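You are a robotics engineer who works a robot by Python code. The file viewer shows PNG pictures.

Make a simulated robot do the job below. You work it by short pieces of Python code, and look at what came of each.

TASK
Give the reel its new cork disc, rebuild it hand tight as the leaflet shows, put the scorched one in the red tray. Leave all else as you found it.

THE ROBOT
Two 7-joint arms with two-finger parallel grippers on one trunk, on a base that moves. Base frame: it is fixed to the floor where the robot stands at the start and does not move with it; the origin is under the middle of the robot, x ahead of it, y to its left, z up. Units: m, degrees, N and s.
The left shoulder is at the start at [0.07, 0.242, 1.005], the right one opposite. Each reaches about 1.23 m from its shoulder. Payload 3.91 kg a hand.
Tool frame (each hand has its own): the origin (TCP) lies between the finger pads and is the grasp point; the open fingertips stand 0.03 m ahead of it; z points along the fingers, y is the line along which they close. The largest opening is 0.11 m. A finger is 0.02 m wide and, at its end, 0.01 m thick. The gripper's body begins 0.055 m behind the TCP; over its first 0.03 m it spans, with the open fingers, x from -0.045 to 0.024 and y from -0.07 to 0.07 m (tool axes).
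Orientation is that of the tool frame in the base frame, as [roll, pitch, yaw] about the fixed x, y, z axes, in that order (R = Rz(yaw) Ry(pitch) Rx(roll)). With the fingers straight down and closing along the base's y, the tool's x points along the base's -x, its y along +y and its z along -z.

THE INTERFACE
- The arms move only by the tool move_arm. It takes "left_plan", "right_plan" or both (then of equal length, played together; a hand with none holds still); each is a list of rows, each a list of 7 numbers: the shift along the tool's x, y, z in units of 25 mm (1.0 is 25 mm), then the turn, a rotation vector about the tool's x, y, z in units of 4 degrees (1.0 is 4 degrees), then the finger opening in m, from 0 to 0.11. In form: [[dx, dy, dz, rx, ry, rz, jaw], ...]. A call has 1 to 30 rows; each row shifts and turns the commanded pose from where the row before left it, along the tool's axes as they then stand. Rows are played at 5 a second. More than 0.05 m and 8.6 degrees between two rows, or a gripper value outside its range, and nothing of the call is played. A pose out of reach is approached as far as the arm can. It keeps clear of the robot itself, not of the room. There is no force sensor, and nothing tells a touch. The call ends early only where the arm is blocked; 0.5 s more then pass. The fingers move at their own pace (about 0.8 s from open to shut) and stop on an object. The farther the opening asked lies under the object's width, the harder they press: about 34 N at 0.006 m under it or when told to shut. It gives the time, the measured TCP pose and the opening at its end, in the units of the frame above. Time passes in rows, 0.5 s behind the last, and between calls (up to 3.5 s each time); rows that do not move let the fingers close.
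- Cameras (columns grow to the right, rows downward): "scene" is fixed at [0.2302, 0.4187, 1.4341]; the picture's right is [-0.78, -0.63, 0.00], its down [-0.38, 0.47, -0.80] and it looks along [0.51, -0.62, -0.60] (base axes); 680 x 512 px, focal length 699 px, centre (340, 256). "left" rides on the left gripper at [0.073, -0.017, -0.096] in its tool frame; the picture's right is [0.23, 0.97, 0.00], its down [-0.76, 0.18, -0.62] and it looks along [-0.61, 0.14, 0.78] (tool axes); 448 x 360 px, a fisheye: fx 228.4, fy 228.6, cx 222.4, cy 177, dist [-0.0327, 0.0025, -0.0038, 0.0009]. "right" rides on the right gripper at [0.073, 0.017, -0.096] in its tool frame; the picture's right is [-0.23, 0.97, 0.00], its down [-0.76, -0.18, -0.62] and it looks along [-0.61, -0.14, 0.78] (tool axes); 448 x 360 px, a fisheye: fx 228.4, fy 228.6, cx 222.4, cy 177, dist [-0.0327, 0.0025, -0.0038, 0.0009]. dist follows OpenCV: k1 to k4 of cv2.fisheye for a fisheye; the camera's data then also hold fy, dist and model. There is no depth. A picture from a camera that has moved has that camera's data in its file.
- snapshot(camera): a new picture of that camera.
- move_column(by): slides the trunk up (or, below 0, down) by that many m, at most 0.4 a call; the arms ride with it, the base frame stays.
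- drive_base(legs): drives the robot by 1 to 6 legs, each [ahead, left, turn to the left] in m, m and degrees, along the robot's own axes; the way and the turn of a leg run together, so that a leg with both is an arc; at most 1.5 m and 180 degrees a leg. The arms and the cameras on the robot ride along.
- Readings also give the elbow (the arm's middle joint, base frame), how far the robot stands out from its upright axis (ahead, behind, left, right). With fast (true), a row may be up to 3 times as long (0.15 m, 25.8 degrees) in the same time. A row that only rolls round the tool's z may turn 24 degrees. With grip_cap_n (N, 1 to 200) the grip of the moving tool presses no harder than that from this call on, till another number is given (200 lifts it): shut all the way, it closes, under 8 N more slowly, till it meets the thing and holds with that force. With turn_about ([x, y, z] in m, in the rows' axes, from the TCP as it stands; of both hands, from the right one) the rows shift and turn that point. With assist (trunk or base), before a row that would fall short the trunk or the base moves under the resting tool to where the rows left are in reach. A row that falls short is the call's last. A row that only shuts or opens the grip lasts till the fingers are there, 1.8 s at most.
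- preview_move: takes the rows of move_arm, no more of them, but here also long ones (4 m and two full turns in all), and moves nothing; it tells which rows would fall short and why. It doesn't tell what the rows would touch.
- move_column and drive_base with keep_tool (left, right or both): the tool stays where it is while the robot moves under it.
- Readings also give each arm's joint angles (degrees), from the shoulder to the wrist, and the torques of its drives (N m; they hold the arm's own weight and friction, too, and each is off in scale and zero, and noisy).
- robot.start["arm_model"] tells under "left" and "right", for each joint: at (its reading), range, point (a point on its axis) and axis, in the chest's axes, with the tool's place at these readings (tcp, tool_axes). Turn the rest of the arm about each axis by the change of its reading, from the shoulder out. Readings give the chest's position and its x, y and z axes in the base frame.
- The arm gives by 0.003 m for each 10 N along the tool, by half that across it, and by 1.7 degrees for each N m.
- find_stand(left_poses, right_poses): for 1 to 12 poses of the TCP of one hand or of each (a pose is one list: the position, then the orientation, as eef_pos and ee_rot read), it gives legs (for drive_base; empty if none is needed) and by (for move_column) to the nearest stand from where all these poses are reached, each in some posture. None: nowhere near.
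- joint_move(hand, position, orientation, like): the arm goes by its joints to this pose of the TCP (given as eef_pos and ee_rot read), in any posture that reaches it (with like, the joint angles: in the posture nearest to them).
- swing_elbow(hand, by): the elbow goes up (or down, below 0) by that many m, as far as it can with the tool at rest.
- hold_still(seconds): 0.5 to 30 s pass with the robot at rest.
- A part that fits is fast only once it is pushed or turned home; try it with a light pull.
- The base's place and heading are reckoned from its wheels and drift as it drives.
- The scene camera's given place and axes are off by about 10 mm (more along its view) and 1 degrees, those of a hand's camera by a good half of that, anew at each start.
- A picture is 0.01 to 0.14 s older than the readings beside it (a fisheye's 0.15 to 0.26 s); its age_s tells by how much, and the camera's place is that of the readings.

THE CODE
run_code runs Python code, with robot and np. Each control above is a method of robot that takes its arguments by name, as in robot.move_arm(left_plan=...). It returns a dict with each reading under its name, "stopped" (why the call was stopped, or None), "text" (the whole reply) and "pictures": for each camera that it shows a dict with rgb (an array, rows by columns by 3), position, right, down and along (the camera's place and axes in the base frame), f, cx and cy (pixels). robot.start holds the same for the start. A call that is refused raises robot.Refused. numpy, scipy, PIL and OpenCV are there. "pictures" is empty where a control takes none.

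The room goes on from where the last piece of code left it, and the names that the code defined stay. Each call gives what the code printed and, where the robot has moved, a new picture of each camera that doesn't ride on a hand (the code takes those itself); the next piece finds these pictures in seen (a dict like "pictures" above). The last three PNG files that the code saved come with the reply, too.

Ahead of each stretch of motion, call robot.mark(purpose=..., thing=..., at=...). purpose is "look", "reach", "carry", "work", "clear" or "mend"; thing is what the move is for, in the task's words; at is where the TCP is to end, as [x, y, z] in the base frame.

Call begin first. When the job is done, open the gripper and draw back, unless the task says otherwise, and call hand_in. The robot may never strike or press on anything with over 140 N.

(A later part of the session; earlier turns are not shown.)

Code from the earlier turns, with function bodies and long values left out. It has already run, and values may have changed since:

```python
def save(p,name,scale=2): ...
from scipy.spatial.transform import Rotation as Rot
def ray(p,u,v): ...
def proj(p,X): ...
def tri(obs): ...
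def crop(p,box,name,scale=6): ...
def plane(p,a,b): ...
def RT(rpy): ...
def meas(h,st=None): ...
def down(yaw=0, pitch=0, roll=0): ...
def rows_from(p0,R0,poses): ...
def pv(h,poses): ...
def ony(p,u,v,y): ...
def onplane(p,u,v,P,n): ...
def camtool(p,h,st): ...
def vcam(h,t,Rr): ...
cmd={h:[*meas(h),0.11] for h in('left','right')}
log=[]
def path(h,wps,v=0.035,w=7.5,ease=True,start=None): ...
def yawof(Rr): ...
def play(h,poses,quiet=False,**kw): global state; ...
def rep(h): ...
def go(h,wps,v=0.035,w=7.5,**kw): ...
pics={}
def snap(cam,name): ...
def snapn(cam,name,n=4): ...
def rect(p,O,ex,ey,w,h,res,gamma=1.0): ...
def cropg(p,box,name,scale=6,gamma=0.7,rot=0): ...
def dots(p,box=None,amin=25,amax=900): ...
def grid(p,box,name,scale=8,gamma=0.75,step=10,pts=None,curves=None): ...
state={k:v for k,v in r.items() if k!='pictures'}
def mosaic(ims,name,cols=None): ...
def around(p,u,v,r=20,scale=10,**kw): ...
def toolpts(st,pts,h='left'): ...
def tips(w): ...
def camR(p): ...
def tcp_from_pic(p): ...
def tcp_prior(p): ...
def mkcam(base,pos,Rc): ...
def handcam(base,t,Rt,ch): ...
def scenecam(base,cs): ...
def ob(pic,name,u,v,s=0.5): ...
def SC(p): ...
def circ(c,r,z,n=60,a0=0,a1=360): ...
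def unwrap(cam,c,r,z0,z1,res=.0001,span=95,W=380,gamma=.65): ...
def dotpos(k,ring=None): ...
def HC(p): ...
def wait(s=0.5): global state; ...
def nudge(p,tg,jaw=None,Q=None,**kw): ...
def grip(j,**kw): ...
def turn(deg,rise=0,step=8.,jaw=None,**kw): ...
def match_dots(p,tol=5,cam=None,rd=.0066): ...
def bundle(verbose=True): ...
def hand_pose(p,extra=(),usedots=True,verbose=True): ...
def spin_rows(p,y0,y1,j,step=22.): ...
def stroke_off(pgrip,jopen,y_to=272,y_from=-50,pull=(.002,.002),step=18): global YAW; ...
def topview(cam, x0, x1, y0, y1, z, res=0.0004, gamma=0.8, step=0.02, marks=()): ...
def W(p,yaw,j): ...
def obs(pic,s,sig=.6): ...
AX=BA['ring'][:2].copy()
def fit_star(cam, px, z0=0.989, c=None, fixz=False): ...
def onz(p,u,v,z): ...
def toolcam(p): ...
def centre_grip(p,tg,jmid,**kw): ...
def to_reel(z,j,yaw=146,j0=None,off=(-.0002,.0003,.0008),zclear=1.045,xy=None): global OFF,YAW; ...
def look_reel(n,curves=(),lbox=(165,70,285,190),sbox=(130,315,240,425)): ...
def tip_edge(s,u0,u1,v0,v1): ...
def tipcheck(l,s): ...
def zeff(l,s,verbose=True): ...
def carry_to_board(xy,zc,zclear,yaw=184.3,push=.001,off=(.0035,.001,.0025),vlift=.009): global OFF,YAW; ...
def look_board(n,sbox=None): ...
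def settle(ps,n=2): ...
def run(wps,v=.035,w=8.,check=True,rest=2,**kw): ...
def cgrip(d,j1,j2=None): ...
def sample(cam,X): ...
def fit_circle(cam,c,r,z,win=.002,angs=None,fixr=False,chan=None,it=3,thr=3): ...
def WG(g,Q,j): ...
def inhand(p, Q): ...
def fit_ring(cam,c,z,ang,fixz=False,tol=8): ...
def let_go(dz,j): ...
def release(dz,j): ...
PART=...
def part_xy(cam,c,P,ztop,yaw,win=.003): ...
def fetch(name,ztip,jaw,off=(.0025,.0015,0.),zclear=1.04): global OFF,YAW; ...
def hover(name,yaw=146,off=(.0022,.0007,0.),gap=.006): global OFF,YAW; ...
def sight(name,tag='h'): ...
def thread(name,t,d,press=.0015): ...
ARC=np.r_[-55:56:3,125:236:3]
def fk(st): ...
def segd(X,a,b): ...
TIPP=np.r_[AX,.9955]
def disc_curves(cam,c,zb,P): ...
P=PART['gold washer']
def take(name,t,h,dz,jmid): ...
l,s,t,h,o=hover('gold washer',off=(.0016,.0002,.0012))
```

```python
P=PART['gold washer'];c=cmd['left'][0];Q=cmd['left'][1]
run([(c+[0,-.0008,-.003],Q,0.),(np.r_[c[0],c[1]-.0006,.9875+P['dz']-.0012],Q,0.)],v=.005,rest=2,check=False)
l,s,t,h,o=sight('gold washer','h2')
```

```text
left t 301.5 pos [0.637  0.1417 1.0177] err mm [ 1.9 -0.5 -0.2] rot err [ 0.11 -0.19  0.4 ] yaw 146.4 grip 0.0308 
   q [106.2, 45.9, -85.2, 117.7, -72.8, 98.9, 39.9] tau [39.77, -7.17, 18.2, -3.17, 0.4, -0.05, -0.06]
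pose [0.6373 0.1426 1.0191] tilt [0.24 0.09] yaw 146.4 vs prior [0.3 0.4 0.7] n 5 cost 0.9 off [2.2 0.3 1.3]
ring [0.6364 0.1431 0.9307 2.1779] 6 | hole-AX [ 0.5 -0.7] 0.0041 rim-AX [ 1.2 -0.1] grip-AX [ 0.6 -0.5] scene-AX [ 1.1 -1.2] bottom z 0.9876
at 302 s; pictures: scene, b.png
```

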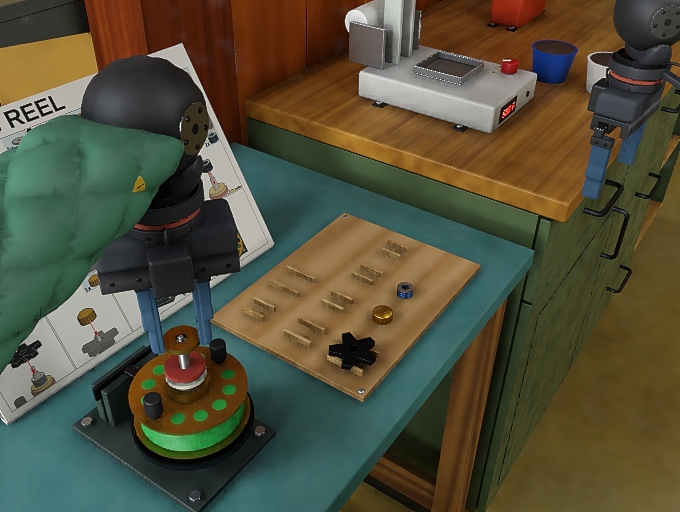

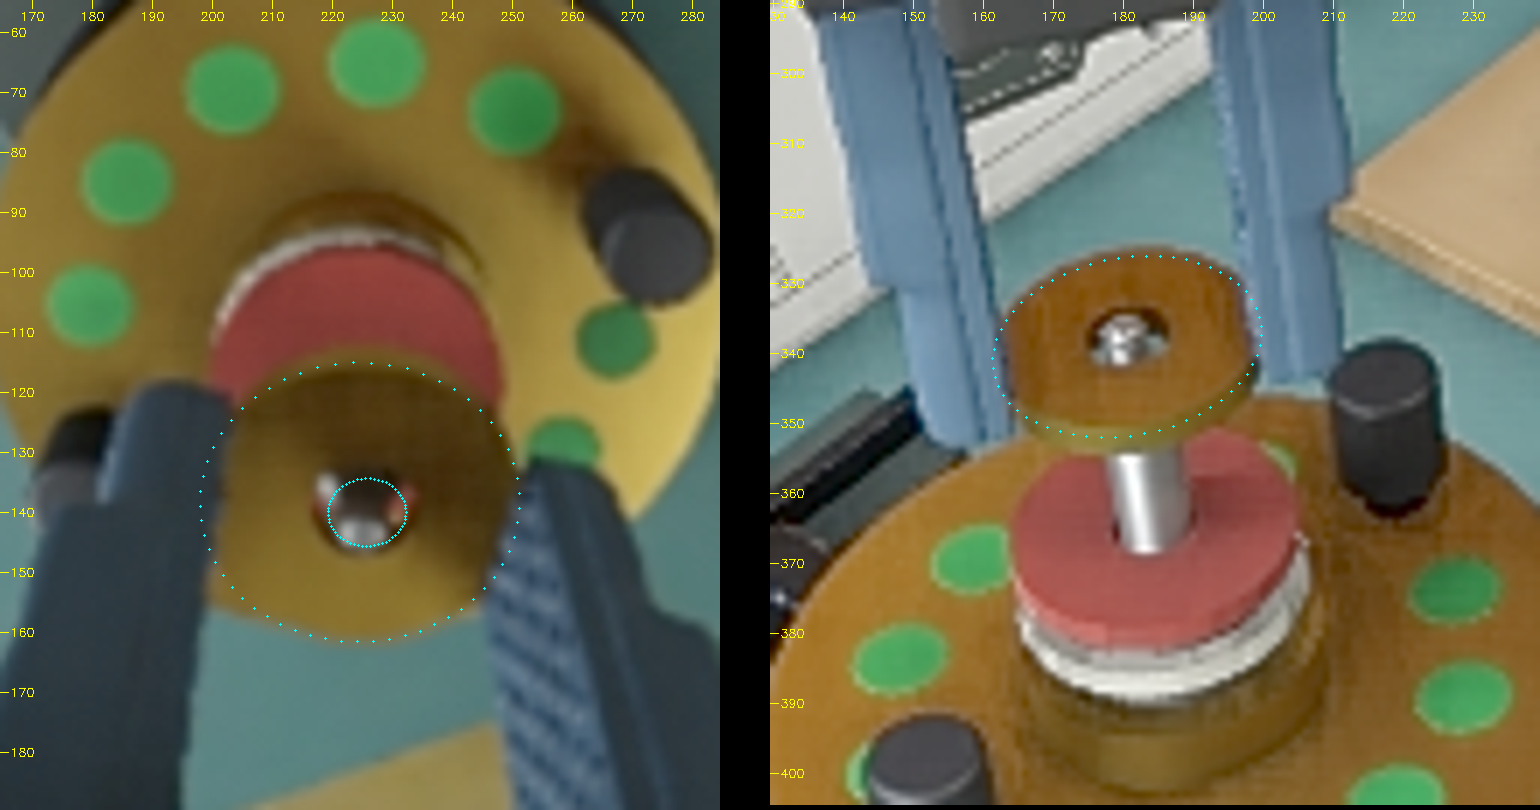

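```python
t2=thread('gold washer',t,(-.0003,.0005))
```

```text
left t 302.9 pos [0.6366 0.1435 1.0078] err mm [1.8 0.8 1.5] rot err [ 0.11 -0.19  0.4 ] yaw 146.4 grip 0.0308 
   q [105.3, 46.2, -85.5, 118.2, -73.6, 98.3, 39.9] tau [40.15, -6.7, 18.43, -3.65, 0.31, -0.08, -0.06]
pose [0.6368 0.1435 1.0073] tilt [0.21 0.07] yaw 146.4 vs prior [ 0.4 -0.5 -0.1] n 5 cost 0.4 off [2.  0.8 1. ]
past shoulder: z over aim -0.3 rim in hand [-0.2  0.1]
left t 304.0 pos [0.6366 0.1435 0.9907] err mm [1.8 0.8 1.6] rot err [ 0.19 -0.25  0.4 ] yaw 146.4 grip 0.0308 
   q [104.2, 46.3, -86.0, 118.9, -74.9, 97.5, 40.2] tau [39.04, -7.59, 17.25, -1.77, 0.56, -0.52, -0.04]
pose [0.6366 0.1425 0.9911] tilt [0.28 0.18] yaw 146.3 vs prior [ 0.  -0.9  0.2] n 5 cost 0.9 off [ 1.8 -0.2  2. ]
bottom z 0.9595 seat 0.96
at 304 s; pictures: scene, b.png
```

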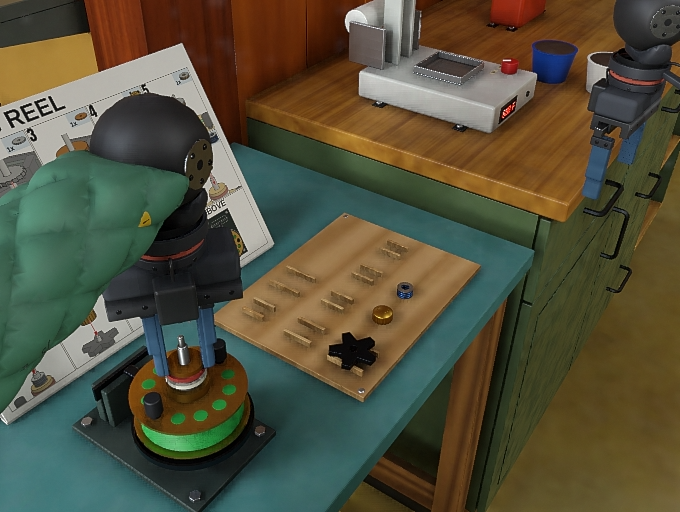

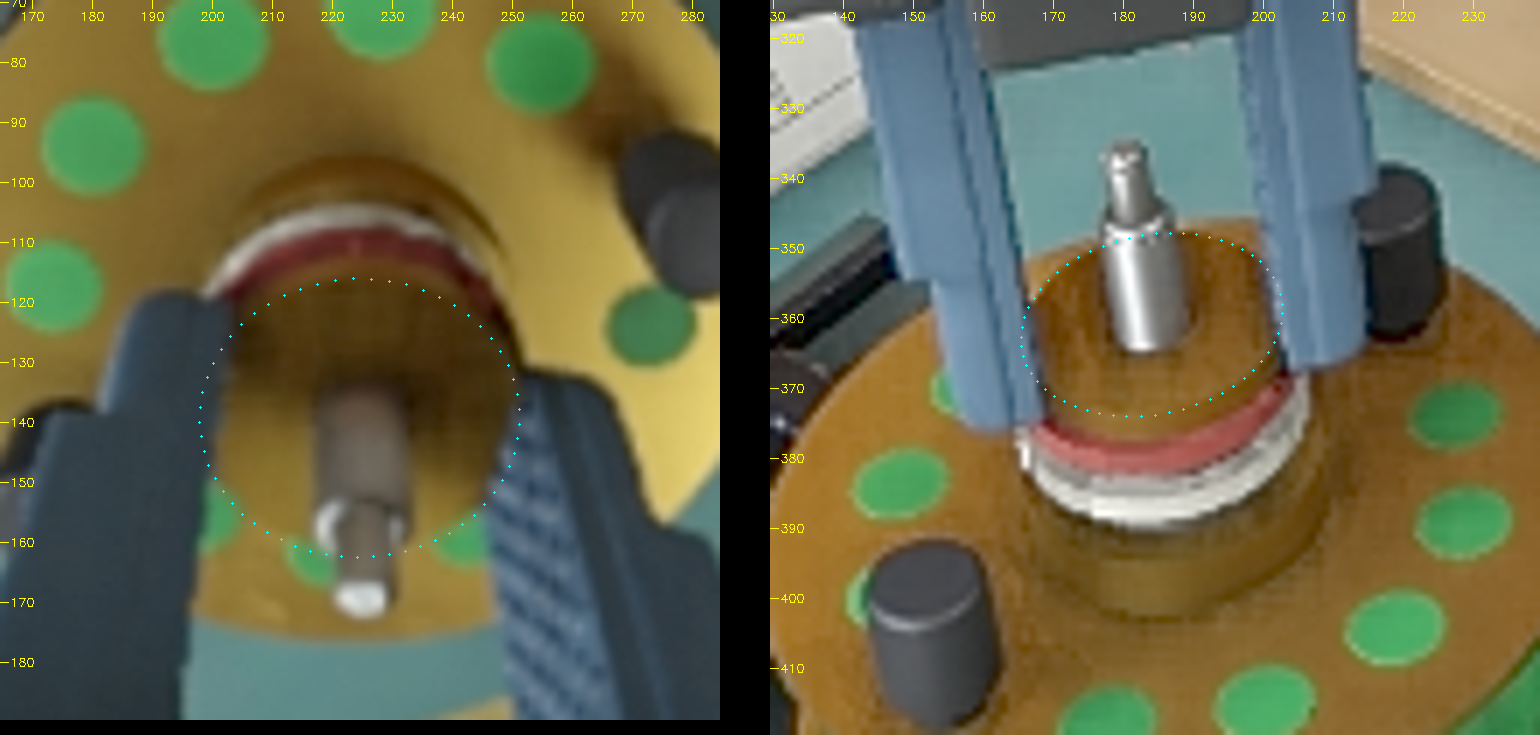

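```python
robot.mark(purpose='clear',thing='gold washer',at=[*AX,1.04])
let_go(.0012,.046)
l,t,h,o=fetch('spring',.8505,.036,off=(.002,.0005,.0003))
P=PART['spring'];zt=P['sup']+P['h']
s=snapn('scene','sx',2)
mosaic([grid(l,(165,70,285,190),None,6,.7,curves=[proj(HC(l),circ(h[0],h[1],zt)),proj(HC(l),circ(o[0],o[1],zt))]),grid(s,(350,235,460,345),None,7,.6,curves=[proj(SC(s),circ(P['xy'],P['r'],zt))])],'b.png')
print(segd(TIPP,*fk(state)[4:6]))
```

```text
left t 308.4 pos [ 0.6115 -0.1931  0.8818] err mm [ 2.4 -0.2  1.6] rot err [ 0.21 -0.08 -0.1 ] yaw -175.8 grip 0.0368 
   q [102.9, 11.1, -95.6, 105.6, -79.1, 83.6, 97.5] tau [47.11, 0.59, 20.01, -1.36, 0.48, -0.1, -0.06]
pose [ 0.6111 -0.1923  0.8811] tilt [0.11 0.24] yaw -175.7 vs prior [0. 0. 0.] n 0 cost 0.0 off [2.1 0.6 0.9]
hole-TCP [-1.  -0.3] r 0.0053 rim-TCP [-1.4 -0.2] tip z 0.8511
(np.float64(0.1191816087833255), np.float64(0.051723442863959114))
at 308 s; pictures: scene, b.png
```

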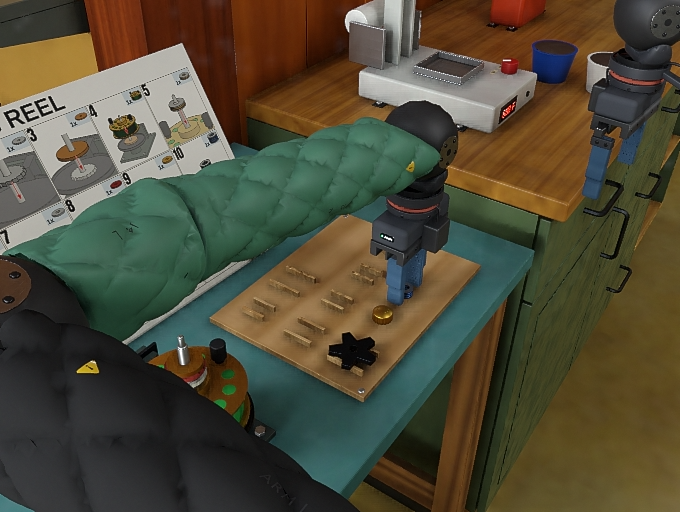

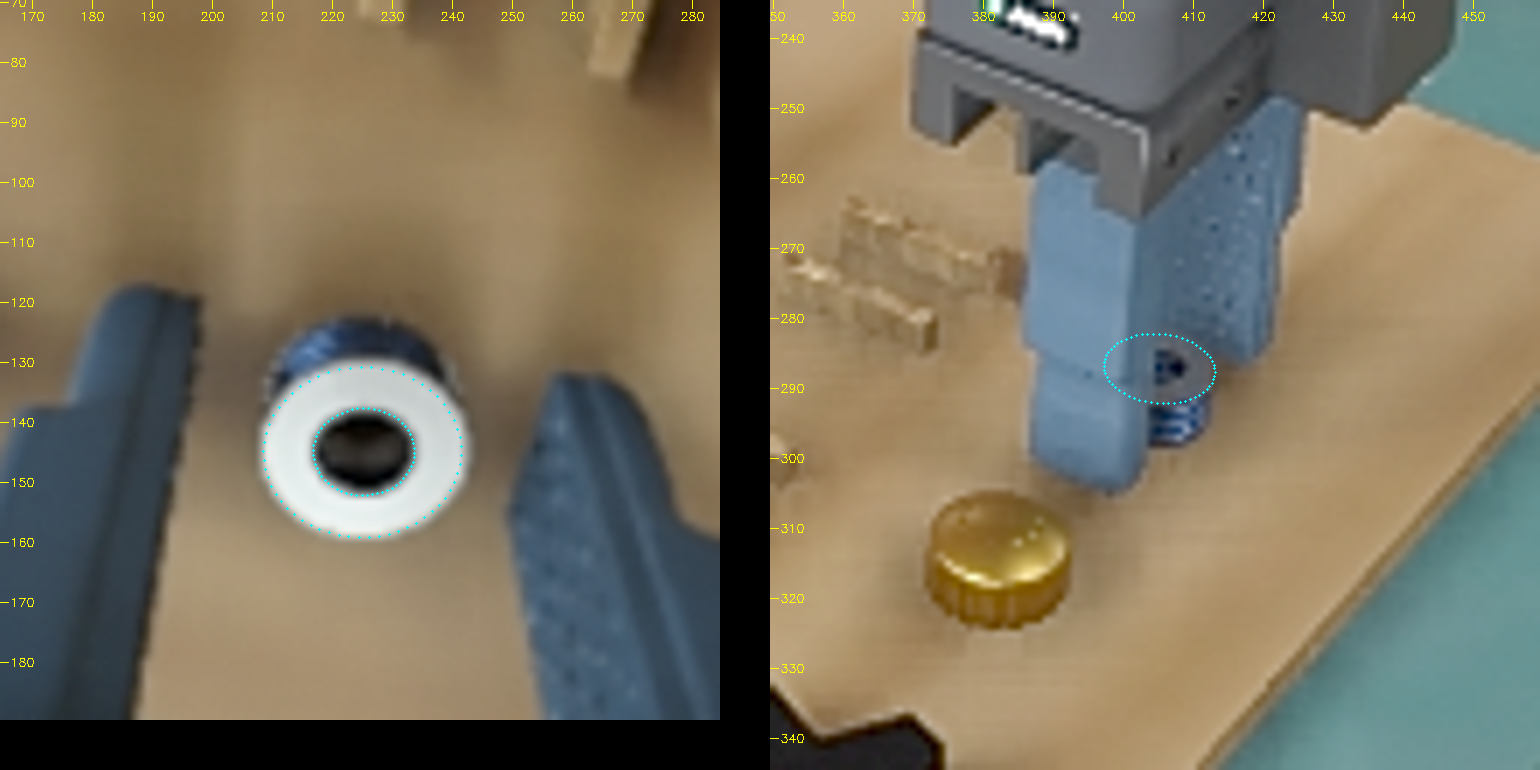

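```python
l=take('spring',t,h,-.001,.028)
print(PART['spring'])
if .017<state['left_grip_width']<.0215:
    l,s,t,h,o=hover('spring',off=(.0019,.0008,.0011))
```

```text
left t 309.3 pos [ 0.6109 -0.1936  0.8809] err mm [ 2.9 -0.4  1.7] rot err [-0.07 -0.41  0.4 ] yaw -175.3 grip 0.0185 
   q [102.9, 11.1, -95.7, 105.7, -79.4, 83.3, 98.2] tau [46.7, 0.17, 19.8, -2.24, 0.49, 0.03, -0.07]
pose [ 0.6108 -0.193   0.8811] tilt [ 0.35 -0.06] yaw -175.3 vs prior [0. 0. 0.] n 0 cost 0.0 off [2.8 0.2 1.9]
dz by pose 0.0343 by size 0.0334 in hand hole [1.  0.2] 0.0052 rim [1.3 0.2]
{'r': 0.0103, 'h': 0.0115, 'sup': 0.8468, 'seat': 0.9645, 'pic': 'l30', 'xy': array([ 0.61108112, -0.19240055]), 'rref': np.float64(0.01066409084501138), 'dz': np.float64(0.03398223753321117), 'ih': array([0.00099004, 0.00016109])}
left t 313.2 pos [0.6383 0.1411 1.0363] err mm [ 2.5 -0.6  1.9] rot err [-0. -0.  0.] yaw 146.0 grip 0.0185 
   q [106.7, 45.3, -83.7, 116.4, -71.5, 100.6, 39.4] tau [39.96, -6.92, 18.64, -3.72, 0.46, 0.0, -0.1]
pose [0.6385 0.1411 1.0364] tilt [-0.    0.03] yaw 146.5 vs prior [0.1 0.2 0.3] n 5 cost 0.3 off [ 2.7 -0.6  2. ]
ring [0.6364 0.1431 0.9307 2.178 ] 6 | hole-AX [ 1.1 -1.5] 0.0054 rim-AX [ 0.5 -1.2] grip-AX [ 0.8 -1.4] scene-AX [ 3.1 -2.7] bottom z 1.0024
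at 313 s; pictures: scene, b.png
```

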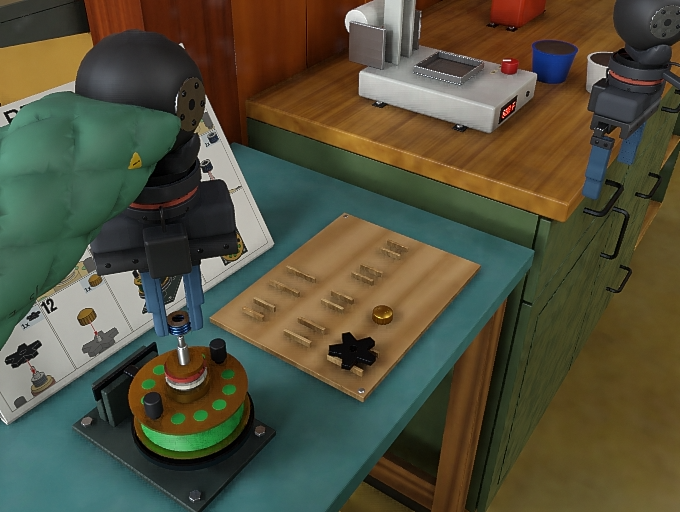

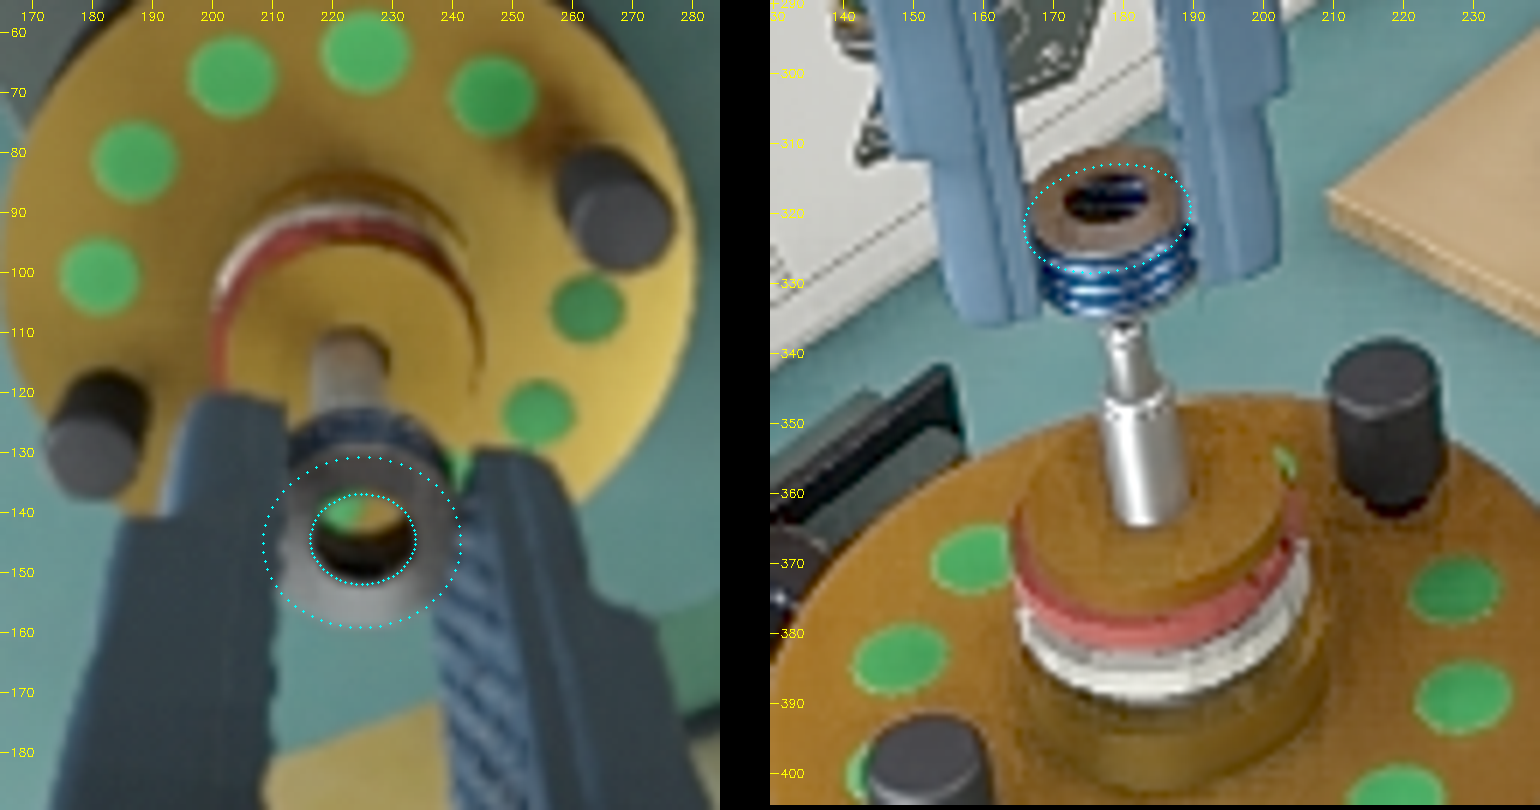

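```python
P=PART['spring'];c=cmd['left'][0];Q=cmd['left'][1]
run([(c+[-.0008,.001,-.003],Q,0.),(np.r_[c[0]-.0008,c[1]+.001,.9875+P['dz']-.0015],Q,0.)],v=.005,rest=2,check=False)
l,s,t,h,o=sight('spring','h2')
```

```text
left t 314.5 pos [0.6363 0.1423 1.0222] err mm [ 1.3 -0.4  2.2] rot err [-0.06 -0.08  0.1 ] yaw 146.1 grip 0.0185 
   q [106.4, 45.9, -84.9, 117.3, -72.2, 99.4, 39.4] tau [39.8, -7.34, 18.15, -3.28, 0.41, -0.01, -0.11]
pose [0.6375 0.1431 1.0219] tilt [ 0.11 -0.08] yaw 146.1 vs prior [ 1.1  0.  -0.5] n 5 cost 1.3 off [2.5 0.4 1.9]
ring [0.6364 0.1431 0.9307 2.178 ] 6 | hole-AX [-0.   0.5] 0.0054 rim-AX [-0.5  0.4] grip-AX [-0.2  0.6] scene-AX [ 1.8 -0.6] bottom z 0.9879
at 315 s; pictures: scene, b.png
```

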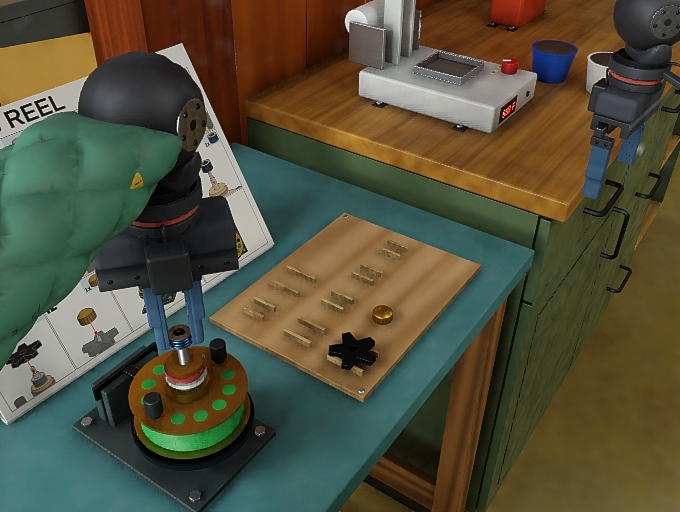

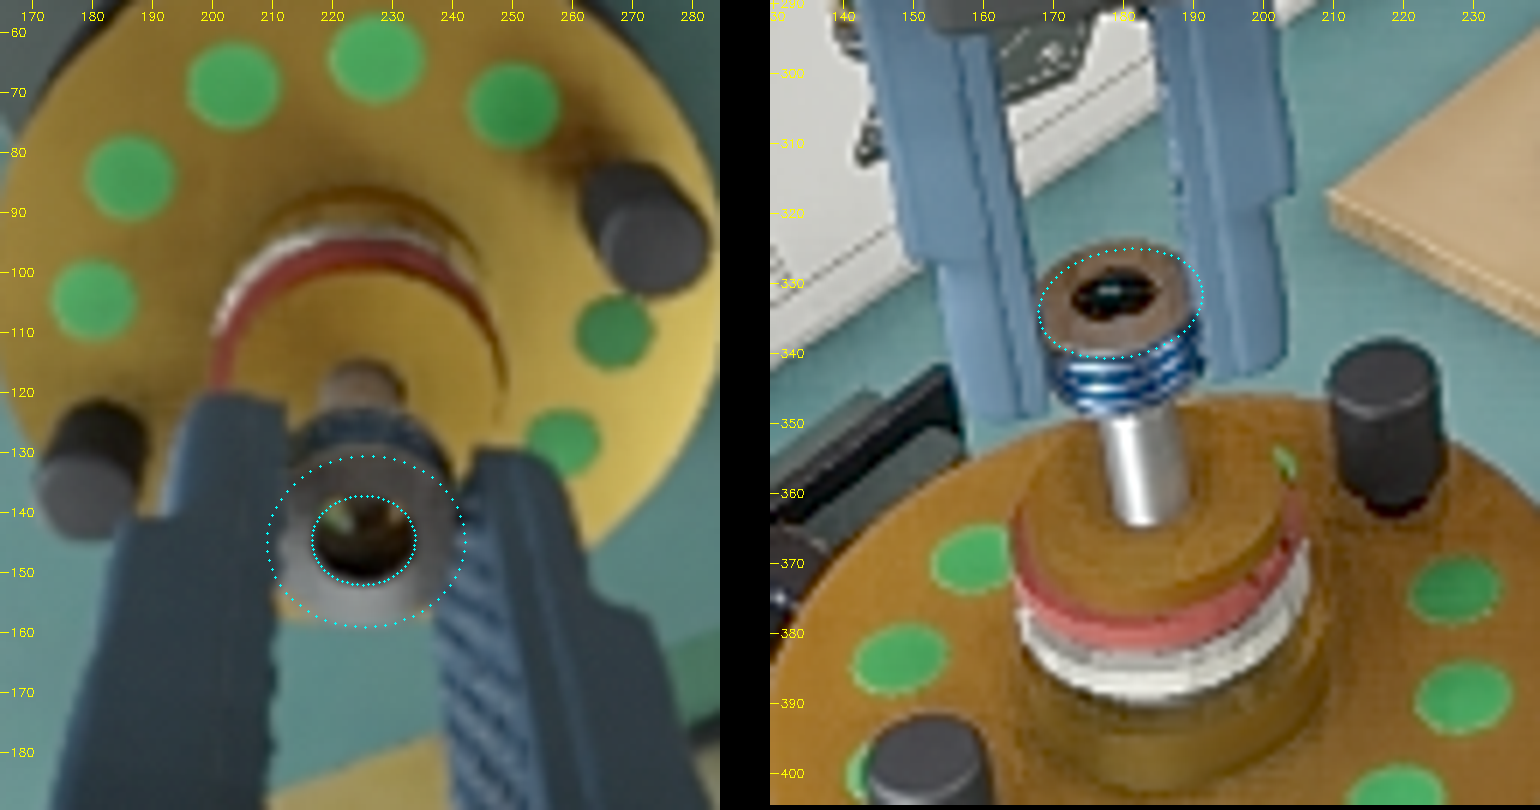

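```python
t2=thread('spring',t,(-.0002,-.0002),press=.0012)
```

```text
left t 315.8 pos [0.637  0.1423 1.0091] err mm [ 2.2 -0.2  1. ] rot err [0.06 0.08 0.1 ] yaw 146.1 grip 0.0185 
   q [105.6, 45.9, -85.3, 117.7, -73.1, 98.8, 39.5] tau [38.95, -6.78, 18.31, -3.31, 0.04, -0.59, -0.05]
pose [0.6376 0.1423 1.0094] tilt [-0.08  0.03] yaw 146.1 vs prior [ 0.6 -0.1  0.1] n 5 cost 0.5 off [ 2.8 -0.2  1.3]
past shoulder: z over aim -0.6 rim in hand [1.2 0.2]
left t 316.7 pos [0.6363 0.1423 0.999 ] err mm [ 1.5 -0.2  3. ] rot err [ 0.08 -0.06  0.1 ] yaw 146.1 grip 0.0185 
   q [104.8, 46.1, -85.6, 118.4, -74.0, 98.2, 39.8] tau [39.08, -7.13, 18.23, -2.76, 0.52, -0.72, -0.06]
pose [0.6368 0.1422 0.9985] tilt [0.05 0.11] yaw 146.1 vs prior [-0.2 -0.3  0.2] n 5 cost 0.4 off [ 2.  -0.3  2.5]
bottom z 0.9645 seat 0.9645
at 317 s; pictures: scene, b.png
```

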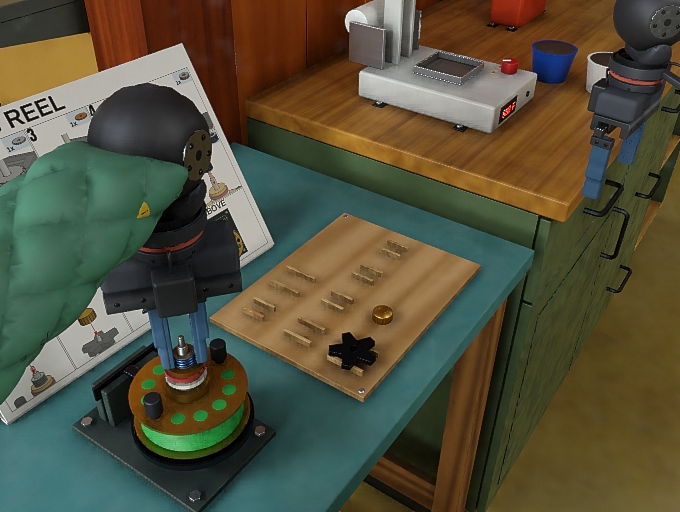

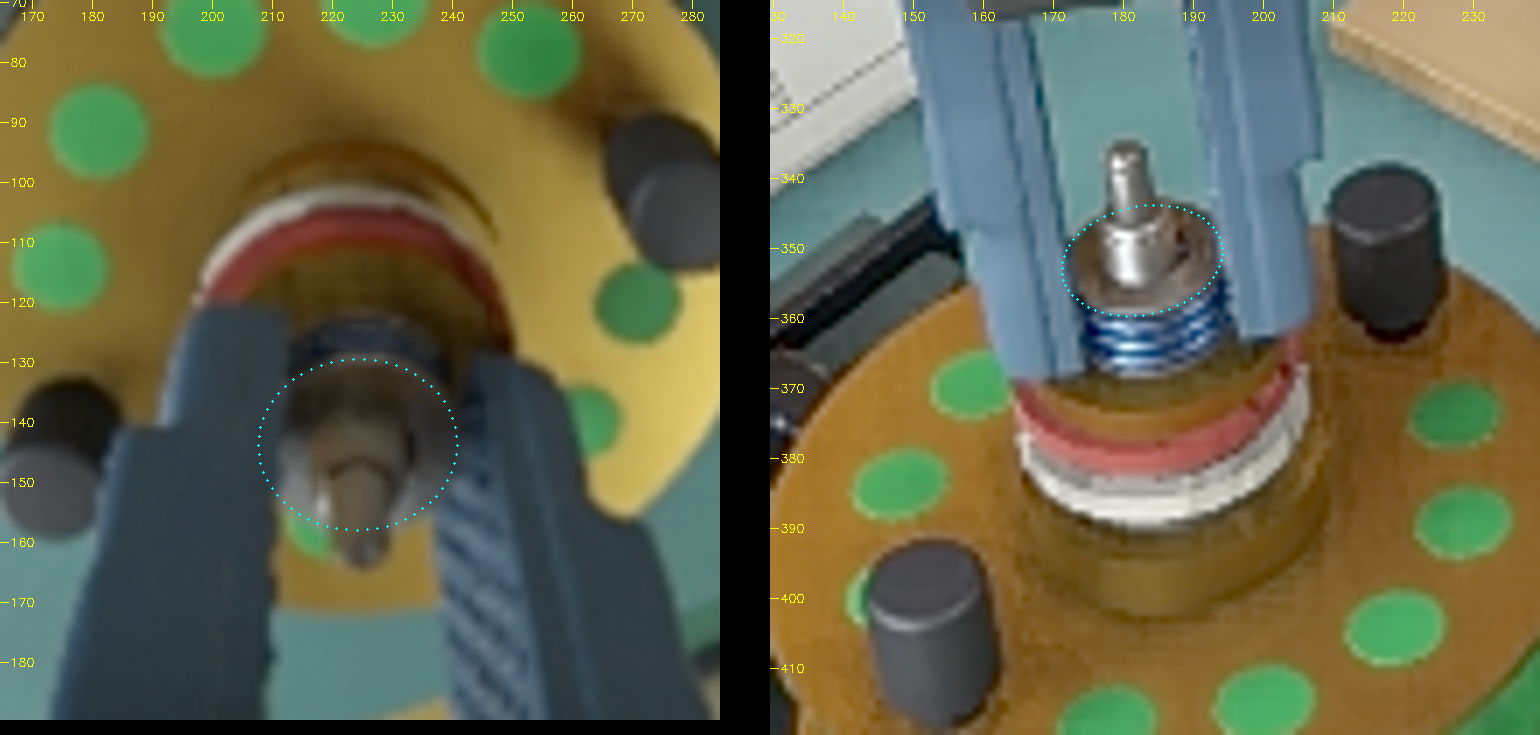

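```python
ims=[]
for n in ['l17','l18','l19','l24','l25','l26']:
    p=pics[n];st=p['st'];print(n,st['t'],st['left_eef_pos'],st['left_ee_rot'],st['left_grip_width'])
    ims.append(grid(p,(140,60,310,210),None,3,.55))
mosaic(ims,'a.png',3)
for n in ['l1','l2','l3','l4','l5','l6','l7','l8','l9']:
    p=pics[n];st=p['st'];print(n,st['t'],st['left_eef_pos'],st['left_ee_rot'],st['left_grip_width'])
cropg(pics['s1'],(0,30,290,430),'b.png',4,.9)
for i,(hh,c,st) in enumerate(log[:60]):
    print(i,st['t'],np.round(c[0],4),round(yawof(c[1]),1),c[2],'|',np.round((np.array(st['left_eef_pos'])-c[0])*1e3,1),round(yawof(Rot.from_euler('xyz',st['left_ee_rot'],degrees=True)),1),st['left_grip_width'],st['left_joint torques'][0],st['left_joint torques'][-1])
```

```text
l17 63.2 [0.6375, 0.1436, 1.01] [179.9, 0.0, 131.0] 0.0762
l18 64.1 [0.6362, 0.1437, 1.0097] [179.9, -0.1, 131.0] 0.056
l19 67.3 [0.6362, 0.1423, 1.0097] [179.8, 0.0, -121.1] 0.056
l24 107.9 [0.6358, 0.1425, 1.0194] [179.8, 0.0, 95.3] 0.056
l25 111.6 [0.589, -0.0559, 0.8821] [179.8, 0.0, 4.7] 0.056
l26 112.8 [0.5901, -0.0572, 0.8795] [179.9, 0.1, 4.7] 0.0697
l1 2.8 [0.7896, 0.282, 1.0749] [-179.9, 41.7, 165.1] 0.11
l2 4.8 [0.6364, 0.1507, 1.0669] [-180.0, 0.2, 134.9] 0.0752
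l3 6.9 [0.6337, 0.1412, 1.0207] [-179.9, -0.2, 134.9] 0.0421
l4 7.9 [0.6338, 0.1412, 1.0209] [-179.9, -0.2, 134.9] 0.0421
l5 8.5 [0.6363, 0.1425, 1.0232] [180.0, 0.2, 135.0] 0.032
l6 9.3 [0.6365, 0.1421, 1.0231] [-180.0, 0.1, 134.9] 0.0242
l7 12.3 [0.6367, 0.1427, 1.0234] [179.9, 0.2, -120.7] 0.0238
l8 15.2 [0.6371, 0.143, 1.0233] [179.9, 0.3, -17.1] 0.0238
l9 18.1 [0.6374, 0.1426, 1.0231] [-179.8, 0.2, 87.0] 0.0238
0 2.8 [0.79  0.28  1.075] -15.0 0.11 | [-0.4  2.  -0.1] -14.9 0.11 37.09 -0.02
1 4.8 [0.636 0.147 1.065] -45.0 0.075 | [0.4 3.7 1.9] -45.1 0.0752 39.69 0.11
2 6.9 [0.6357 0.1396 1.0202] -45.0 0.042 | [-2.   1.6  0.5] -45.1 0.0421 40.95 -0.11
3 8.5 [0.6388 0.1409 1.0214] -45.0 0.032 | [-2.5  1.6  1.8] -45.0 0.032 40.97 -0.02
4 9.3 [0.6388 0.1409 1.0214] -45.0 0.0 | [-2.3  1.2  1.7] -45.1 0.0242 40.05 -0.06
5 12.3 [0.6388 0.1409 1.0219] 59.0 0.0 | [-2.1  1.8  1.5] 59.3 0.0238 37.88 -0.19
6 15.2 [0.6388 0.1409 1.0225] 163.0 0.0 | [-1.7  2.1  0.8] 162.9 0.0238 37.04 -0.16
7 18.1 [0.6388 0.1409 1.0245] -93.0 0.0 | [-1.4  1.7 -1.4] -93.0 0.0238 38.43 -0.18
8 21.6 [0.6388 0.1409 1.022 ] -50.0 0.036 | [-1.5  1.7 -0.2] -50.0 0.0355 39.99 -0.12
9 26.9 [0.638  0.1405 1.0275] -88.0 0.0 | [-1.2  1.3 -4.6] -87.7 0.0237 40.73 0.0
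10 31.0 [0.638  0.1405 1.0243] -50.0 0.0 | [-0.9  1.8  0.4] -50.1 0.0241 40.45 -0.04
11 35.4 [0.638  0.1405 1.0283] -88.0 0.0 | [-1.4  1.8 -3. ] -87.6 0.0239 42.55 -0.04
12 39.5 [0.638  0.1405 1.0251] -50.0 0.0 | [0.3 1.4 0.4] -49.6 0.0241 40.91 -0.05
13 44.0 [0.638  0.1405 1.0291] -88.0 0.0 | [-0.6  2.4 -3.1] -87.9 0.0242 40.72 -0.01
14 48.2 [0.6372 0.1408 1.0259] -50.0 0.0 | [-0.2  2.9 -0.2] -50.0 0.0245 39.86 -0.1
15 53.5 [0.6372 0.1408 1.0299] -88.0 0.0 | [0.5 1.2 0.2] -87.5 0.0244 37.47 -0.04
16 57.1 [ 0.6023 -0.1367  0.8785] -176.0 0.0 | [3.  2.1 1.8] -175.7 0.0244 41.87 -0.1
17 57.9 [ 0.6023 -0.1367  0.8773] -176.0 0.038 | [1.9 2.5 1.8] -175.7 0.0374 42.81 -0.08
18 63.2 [0.6371 0.1412 1.0095] -49.5 0.076 | [0.4 2.4 0.5] -49.0 0.0762 40.45 -0.04
19 64.1 [0.6363 0.1402 1.0095] -49.5 0.0 | [-0.1  3.5  0.2] -49.0 0.056 40.34 -0.12
20 67.3 [0.6363 0.1402 1.0103] 58.5 0.0 | [-0.1  2.1 -0.6] 58.9 0.056 42.48 -0.16
21 70.4 [0.6363 0.1402 1.0123] -85.5 0.0 | [ 1.   3.1 -1.6] -85.1 0.056 41.49 -0.05
22 75.2 [0.6363 0.1398 1.0107] -49.5 0.0 | [1.1 3.2 0.3] -49.2 0.056 39.59 -0.09
23 79.6 [0.6363 0.1398 1.0147] -85.5 0.0 | [-0.4  2.6 -3. ] -85.1 0.056 41.56 0.01
24 84.6 [0.6363 0.1395 1.012 ] -49.5 0.0 | [-0.3  2.5 -0.5] -49.1 0.056 41.21 -0.1
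25 89.3 [0.6363 0.1395 1.016 ] -85.5 0.0 | [ 0.7  3.8 -3.6] -84.9 0.056 40.67 0.04
26 94.0 [0.6363 0.1395 1.0134] -49.5 0.0 | [0.7 3.8 0.3] -49.0 0.056 39.89 -0.03
27 98.4 [0.6363 0.1395 1.0174] -85.5 0.0 | [ 0.3  3.  -1.9] -85.2 0.056 39.65 -0.07
28 103.2 [0.6363 0.1395 1.0148] -49.5 0.0 | [ 0.6  2.3 -0.9] -49.0 0.056 40.1 -0.07
29 107.9 [0.6363 0.1395 1.0193] -85.5 0.0 | [-0.5  3.   0.1] -84.7 0.056 36.63 -0.08
30 111.6 [ 0.5885 -0.0581  0.8785] -175.7 0.0 | [0.5 2.2 3.6] -175.3 0.056 40.33 -0.03
31 112.8 [ 0.5885 -0.0581  0.8795] -175.7 0.07 | [ 1.6  0.9 -0. ] -175.3 0.0697 42.89 -0.12
32 116.1 [0.6366 0.1402 0.9978] 146.0 0.038 | [-1.2  0.   1.1] 146.6 0.0384 39.33 -0.03
33 116.8 [0.637  0.1423 0.9961] 146.0 0.0 | [-0.4 -0.3 -0.1] 146.6 0.0189 36.93 -0.09
34 120.7 [ 0.607  -0.1923  0.8761] -175.7 0.0 | [ 4.8 -1.2  4.8] -175.1 0.0189 44.04 -0.05
35 121.5 [ 0.607  -0.1923  0.8741] -175.7 0.033 | [4.  0.  3.7] -175.5 0.033 42.42 0.0
36 125.6 [0.637  0.1426 0.991 ] 146.0 0.05 | [3.  2.2 1.7] 146.0 0.0497 39.41 -0.07
37 126.5 [0.6332 0.1409 0.9899] 146.0 0.044 | [ 2.5  1.3 -0.4] 146.2 0.0439 38.4 -0.06
38 127.1 [0.6332 0.1416 0.9917] 146.0 0.044 | [2.7 1.3 0.2] 146.1 0.0439 39.05 -0.11
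39 128.1 [0.6332 0.1416 0.9922] 146.0 0.0 | [3.2 1.5 0.1] 146.0 0.0313 38.61 -0.12
40 131.7 [ 0.7297 -0.0462  0.8828] -175.7 0.0 | [2.9 0.4 3.7] -175.6 0.0306 40.07 -0.13
41 132.5 [ 0.7297 -0.0462  0.8838] -175.7 0.045 | [ 1.5  0.7 -0.8] -175.6 0.0457 48.61 -0.12
42 135.8 [0.6334 0.1414 0.9853] 146.0 0.052 | [ 1.8  1.3 -1.4] 146.3 0.0515 39.82 0.0
43 137.2 [0.6354 0.1409 0.9875] 146.0 0.0 | [ 1.5  2.3 -1.2] 146.1 0.0353 38.76 0.0
44 141.1 [ 0.6587 -0.0511  0.8831] -175.7 0.0 | [1.5 2.5 1.8] -175.8 0.0351 41.87 -0.07
45 142.1 [ 0.6587 -0.0511  0.8831] -175.7 0.048 | [ 2.2  2.5 -1. ] -175.8 0.0481 45.4 -0.12
46 145.6 [0.635  0.1411 0.984 ] 146.0 0.048 | [ 3.2  1.4 -0.7] 146.0 0.0481 38.83 -0.15
47 147.0 [0.6334 0.1414 0.9839] 146.0 0.0 | [ 2.8  1.8 -0.3] 146.2 0.0292 38.21 -0.09
48 151.3 [ 0.6635 -0.1213  0.8835] -175.7 0.0 | [2.  0.9 3.5] -175.8 0.0287 42.98 -0.09
49 152.5 [ 0.6635 -0.1213  0.8823] -175.7 0.042 | [ 2.   0.1 -0. ] -175.7 0.0419 47.34 -0.08
50 156.5 [0.6336 0.1414 0.9775] 146.0 0.051 | [ 2.9  1.5 -0.1] 146.3 0.0507 39.61 -0.05
51 158.2 [0.633  0.1418 0.9775] 146.0 0.0 | [2.3 1.  0.4] 145.9 0.0356 38.45 -0.09
52 163.5 [ 0.6739 -0.2601  0.8831] -175.7 0.0 | [3.6 2.8 1.8] -176.0 0.0356 47.24 -0.13
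53 164.6 [ 0.6739 -0.2601  0.8828] -175.7 0.047 | [4.4 1.9 1.2] -175.6 0.0466 48.94 -0.05
54 169.5 [0.6334 0.1417 0.9744] 146.0 0.05 | [ 1.4  0.9 -0.4] 145.9 0.0493 38.65 -0.13
55 170.6 [0.6347 0.1418 0.973 ] 146.0 0.0 | [2.3 1.2 1.5] 145.9 0.0267 38.56 -0.09
56 175.9 [ 0.609  -0.2445  0.8784] -175.7 0.0 | [2. 2. 2.] -175.8 0.0266 44.01 -0.12
57 176.8 [ 0.609  -0.2445  0.8776] -175.7 0.04 | [ 2.4  2.  -0.4] -175.8 0.04 45.64 -0.03
58 181.7 [0.6344 0.1419 0.9633] 146.0 0.054 | [1.2 0.2 0.3] 146.3 0.0538 39.65 -0.08
59 183.0 [0.6344 0.1428 0.963 ] 146.0 0.0 | [ 2.  -0.1 -0.1] 146.4 0.0382 38.62 -0.04
at 317 s; pictures: a.png, b.png
```

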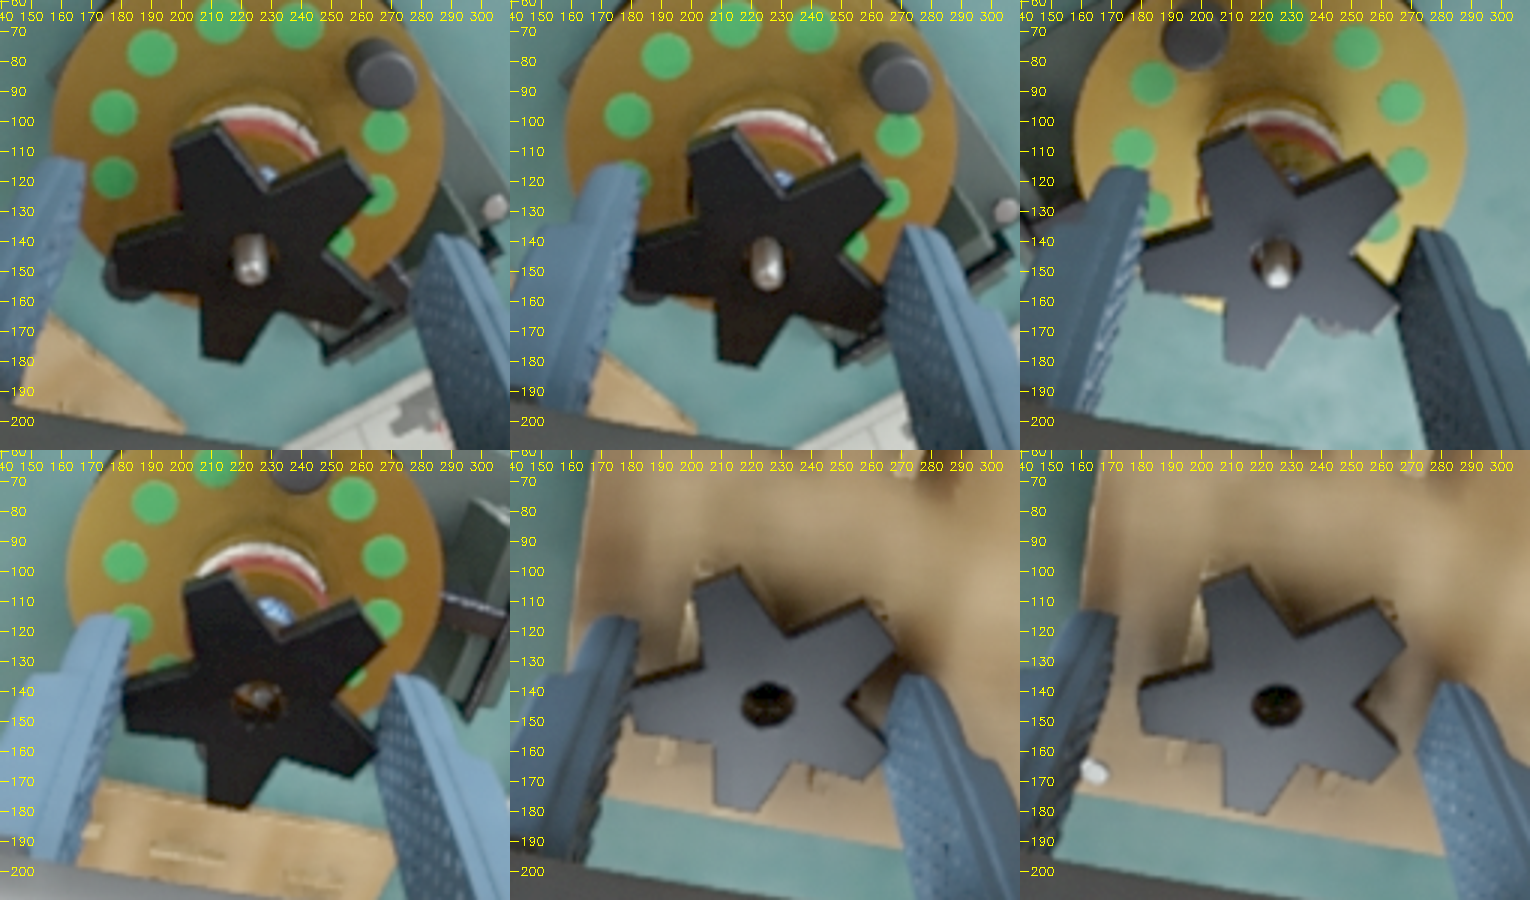

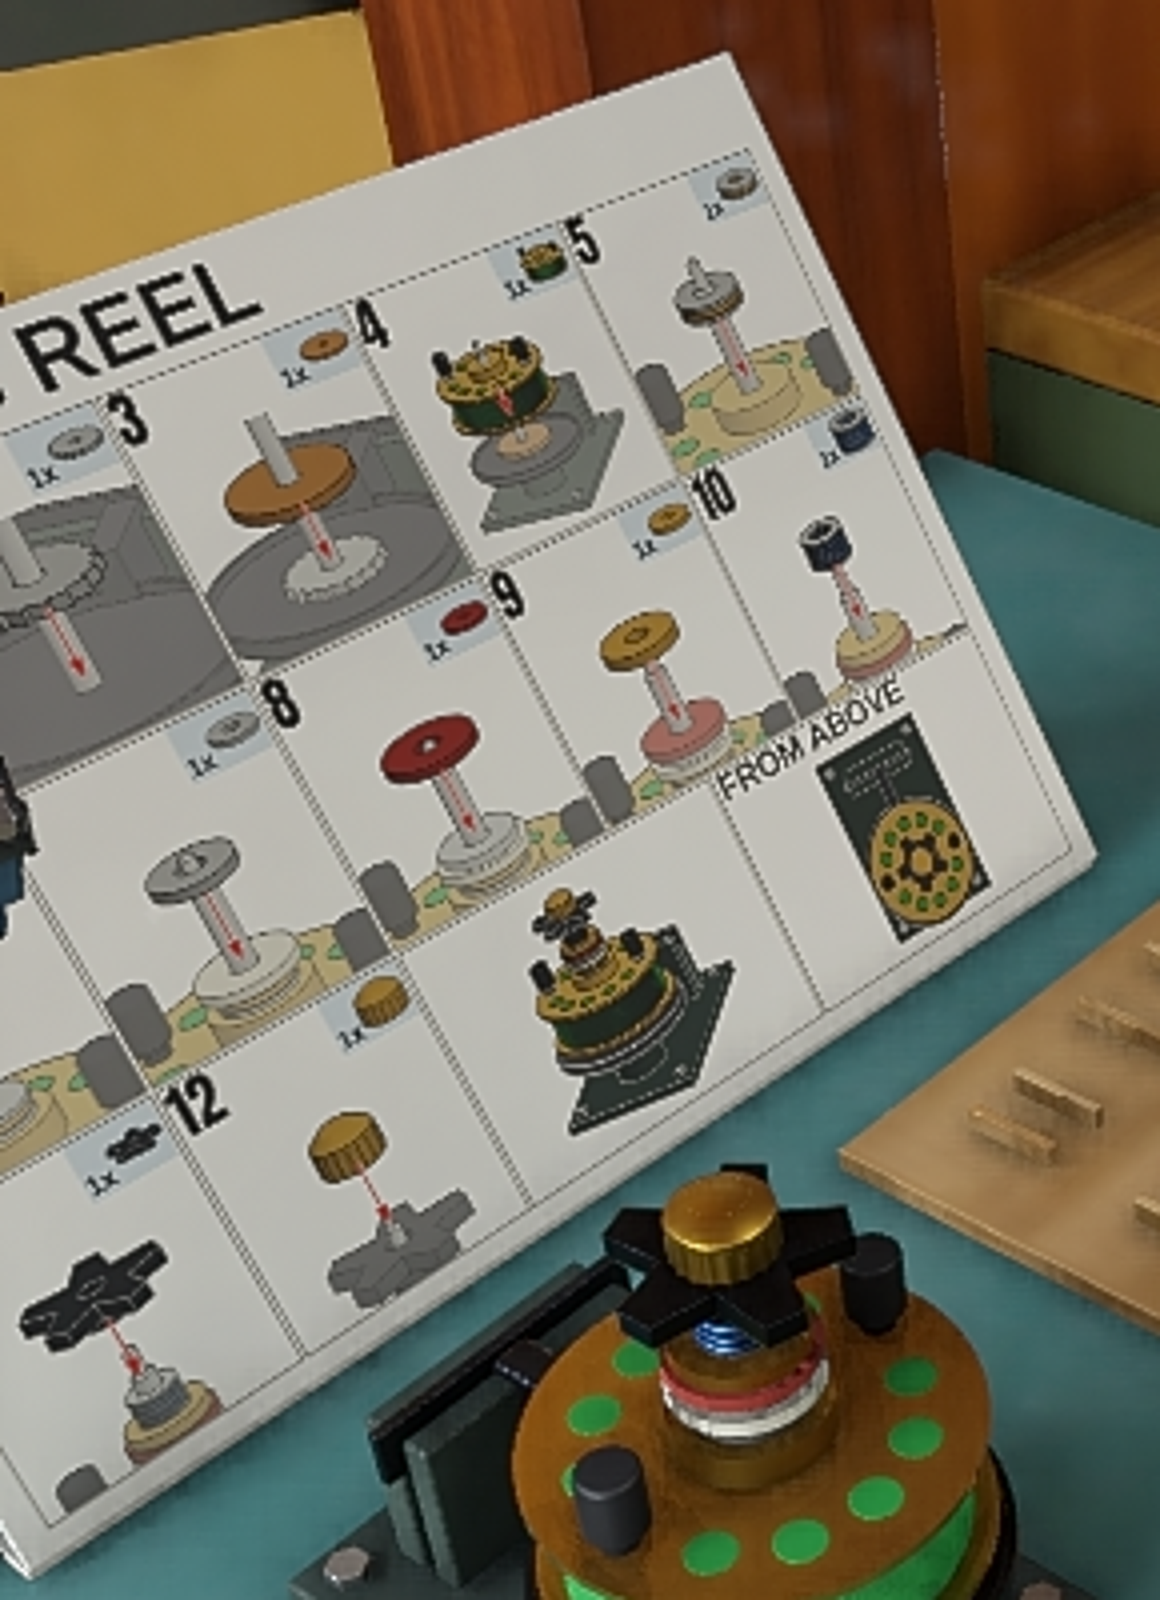

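```python
l=pics['l26'];t,Rt=hand_pose(l,usedots=False)
px=[(200,107.5),(216,101.5),(257,112),(268,124),(266,157),(256,170),(221,181),(208,178),(180,155),(179.5,139.5)]
print(fit_star(HC(l),px,.8608,fixz=True))
h=fit_circle(HC(l),[.589,-.056],.005,.8608,win=.003);print(h)
def star_curve(c,a,z,R=.0289,half=10.,Rin=.0155):
    pts=[]
    for k in range(5):
        b=np.radians(a+72*k)
        pts+=[(R,b-np.radians(half)),(R,b+np.radians(half)),(Rin,b+np.radians(36))]
    V=np.array([[c[0]+r*np.cos(b),c[1]+r*np.sin(b),z] for r,b in pts]);V=np.r_[V,V[:1]]
    return np.concatenate([np.linspace(V[i],V[i+1],10,endpoint=False) for i in range(15)])
x,_=fit_star(HC(l),px,.8608,fixz=True)
s=snapn('scene','sx',3)
mosaic([grid(l,(165,85,285,195),None,7,.6,curves=[proj(HC(l),star_curve(x[4:6],x[2],.8608,x[1],x[3])),proj(HC(l),circ(h[0],h[1],.8608))]),grid(s,(310,315,400,390),None,9,.5,curves=[proj(SC(s),star_curve(x[4:6],x[2],.8608,x[1],x[3]))])],'b.png')
```

```text
pose [ 0.5898 -0.0569  0.8796] tilt [-0.07 -0.07] yaw -175.2 vs prior [0. 0. 0.] n 0 cost 0.0 off [ -45.  -199.3 -116.4]
(array([ 8.60800e-01,  2.82000e-02,  3.91433e+01,  1.05347e+01,
        5.91400e-01, -5.63000e-02]), np.float64(2.89))
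(array([ 0.59083939, -0.05651948]), np.float64(0.005251150944815473), 72, 0.10887382468955514)
at 317 s; pictures: b.png
```

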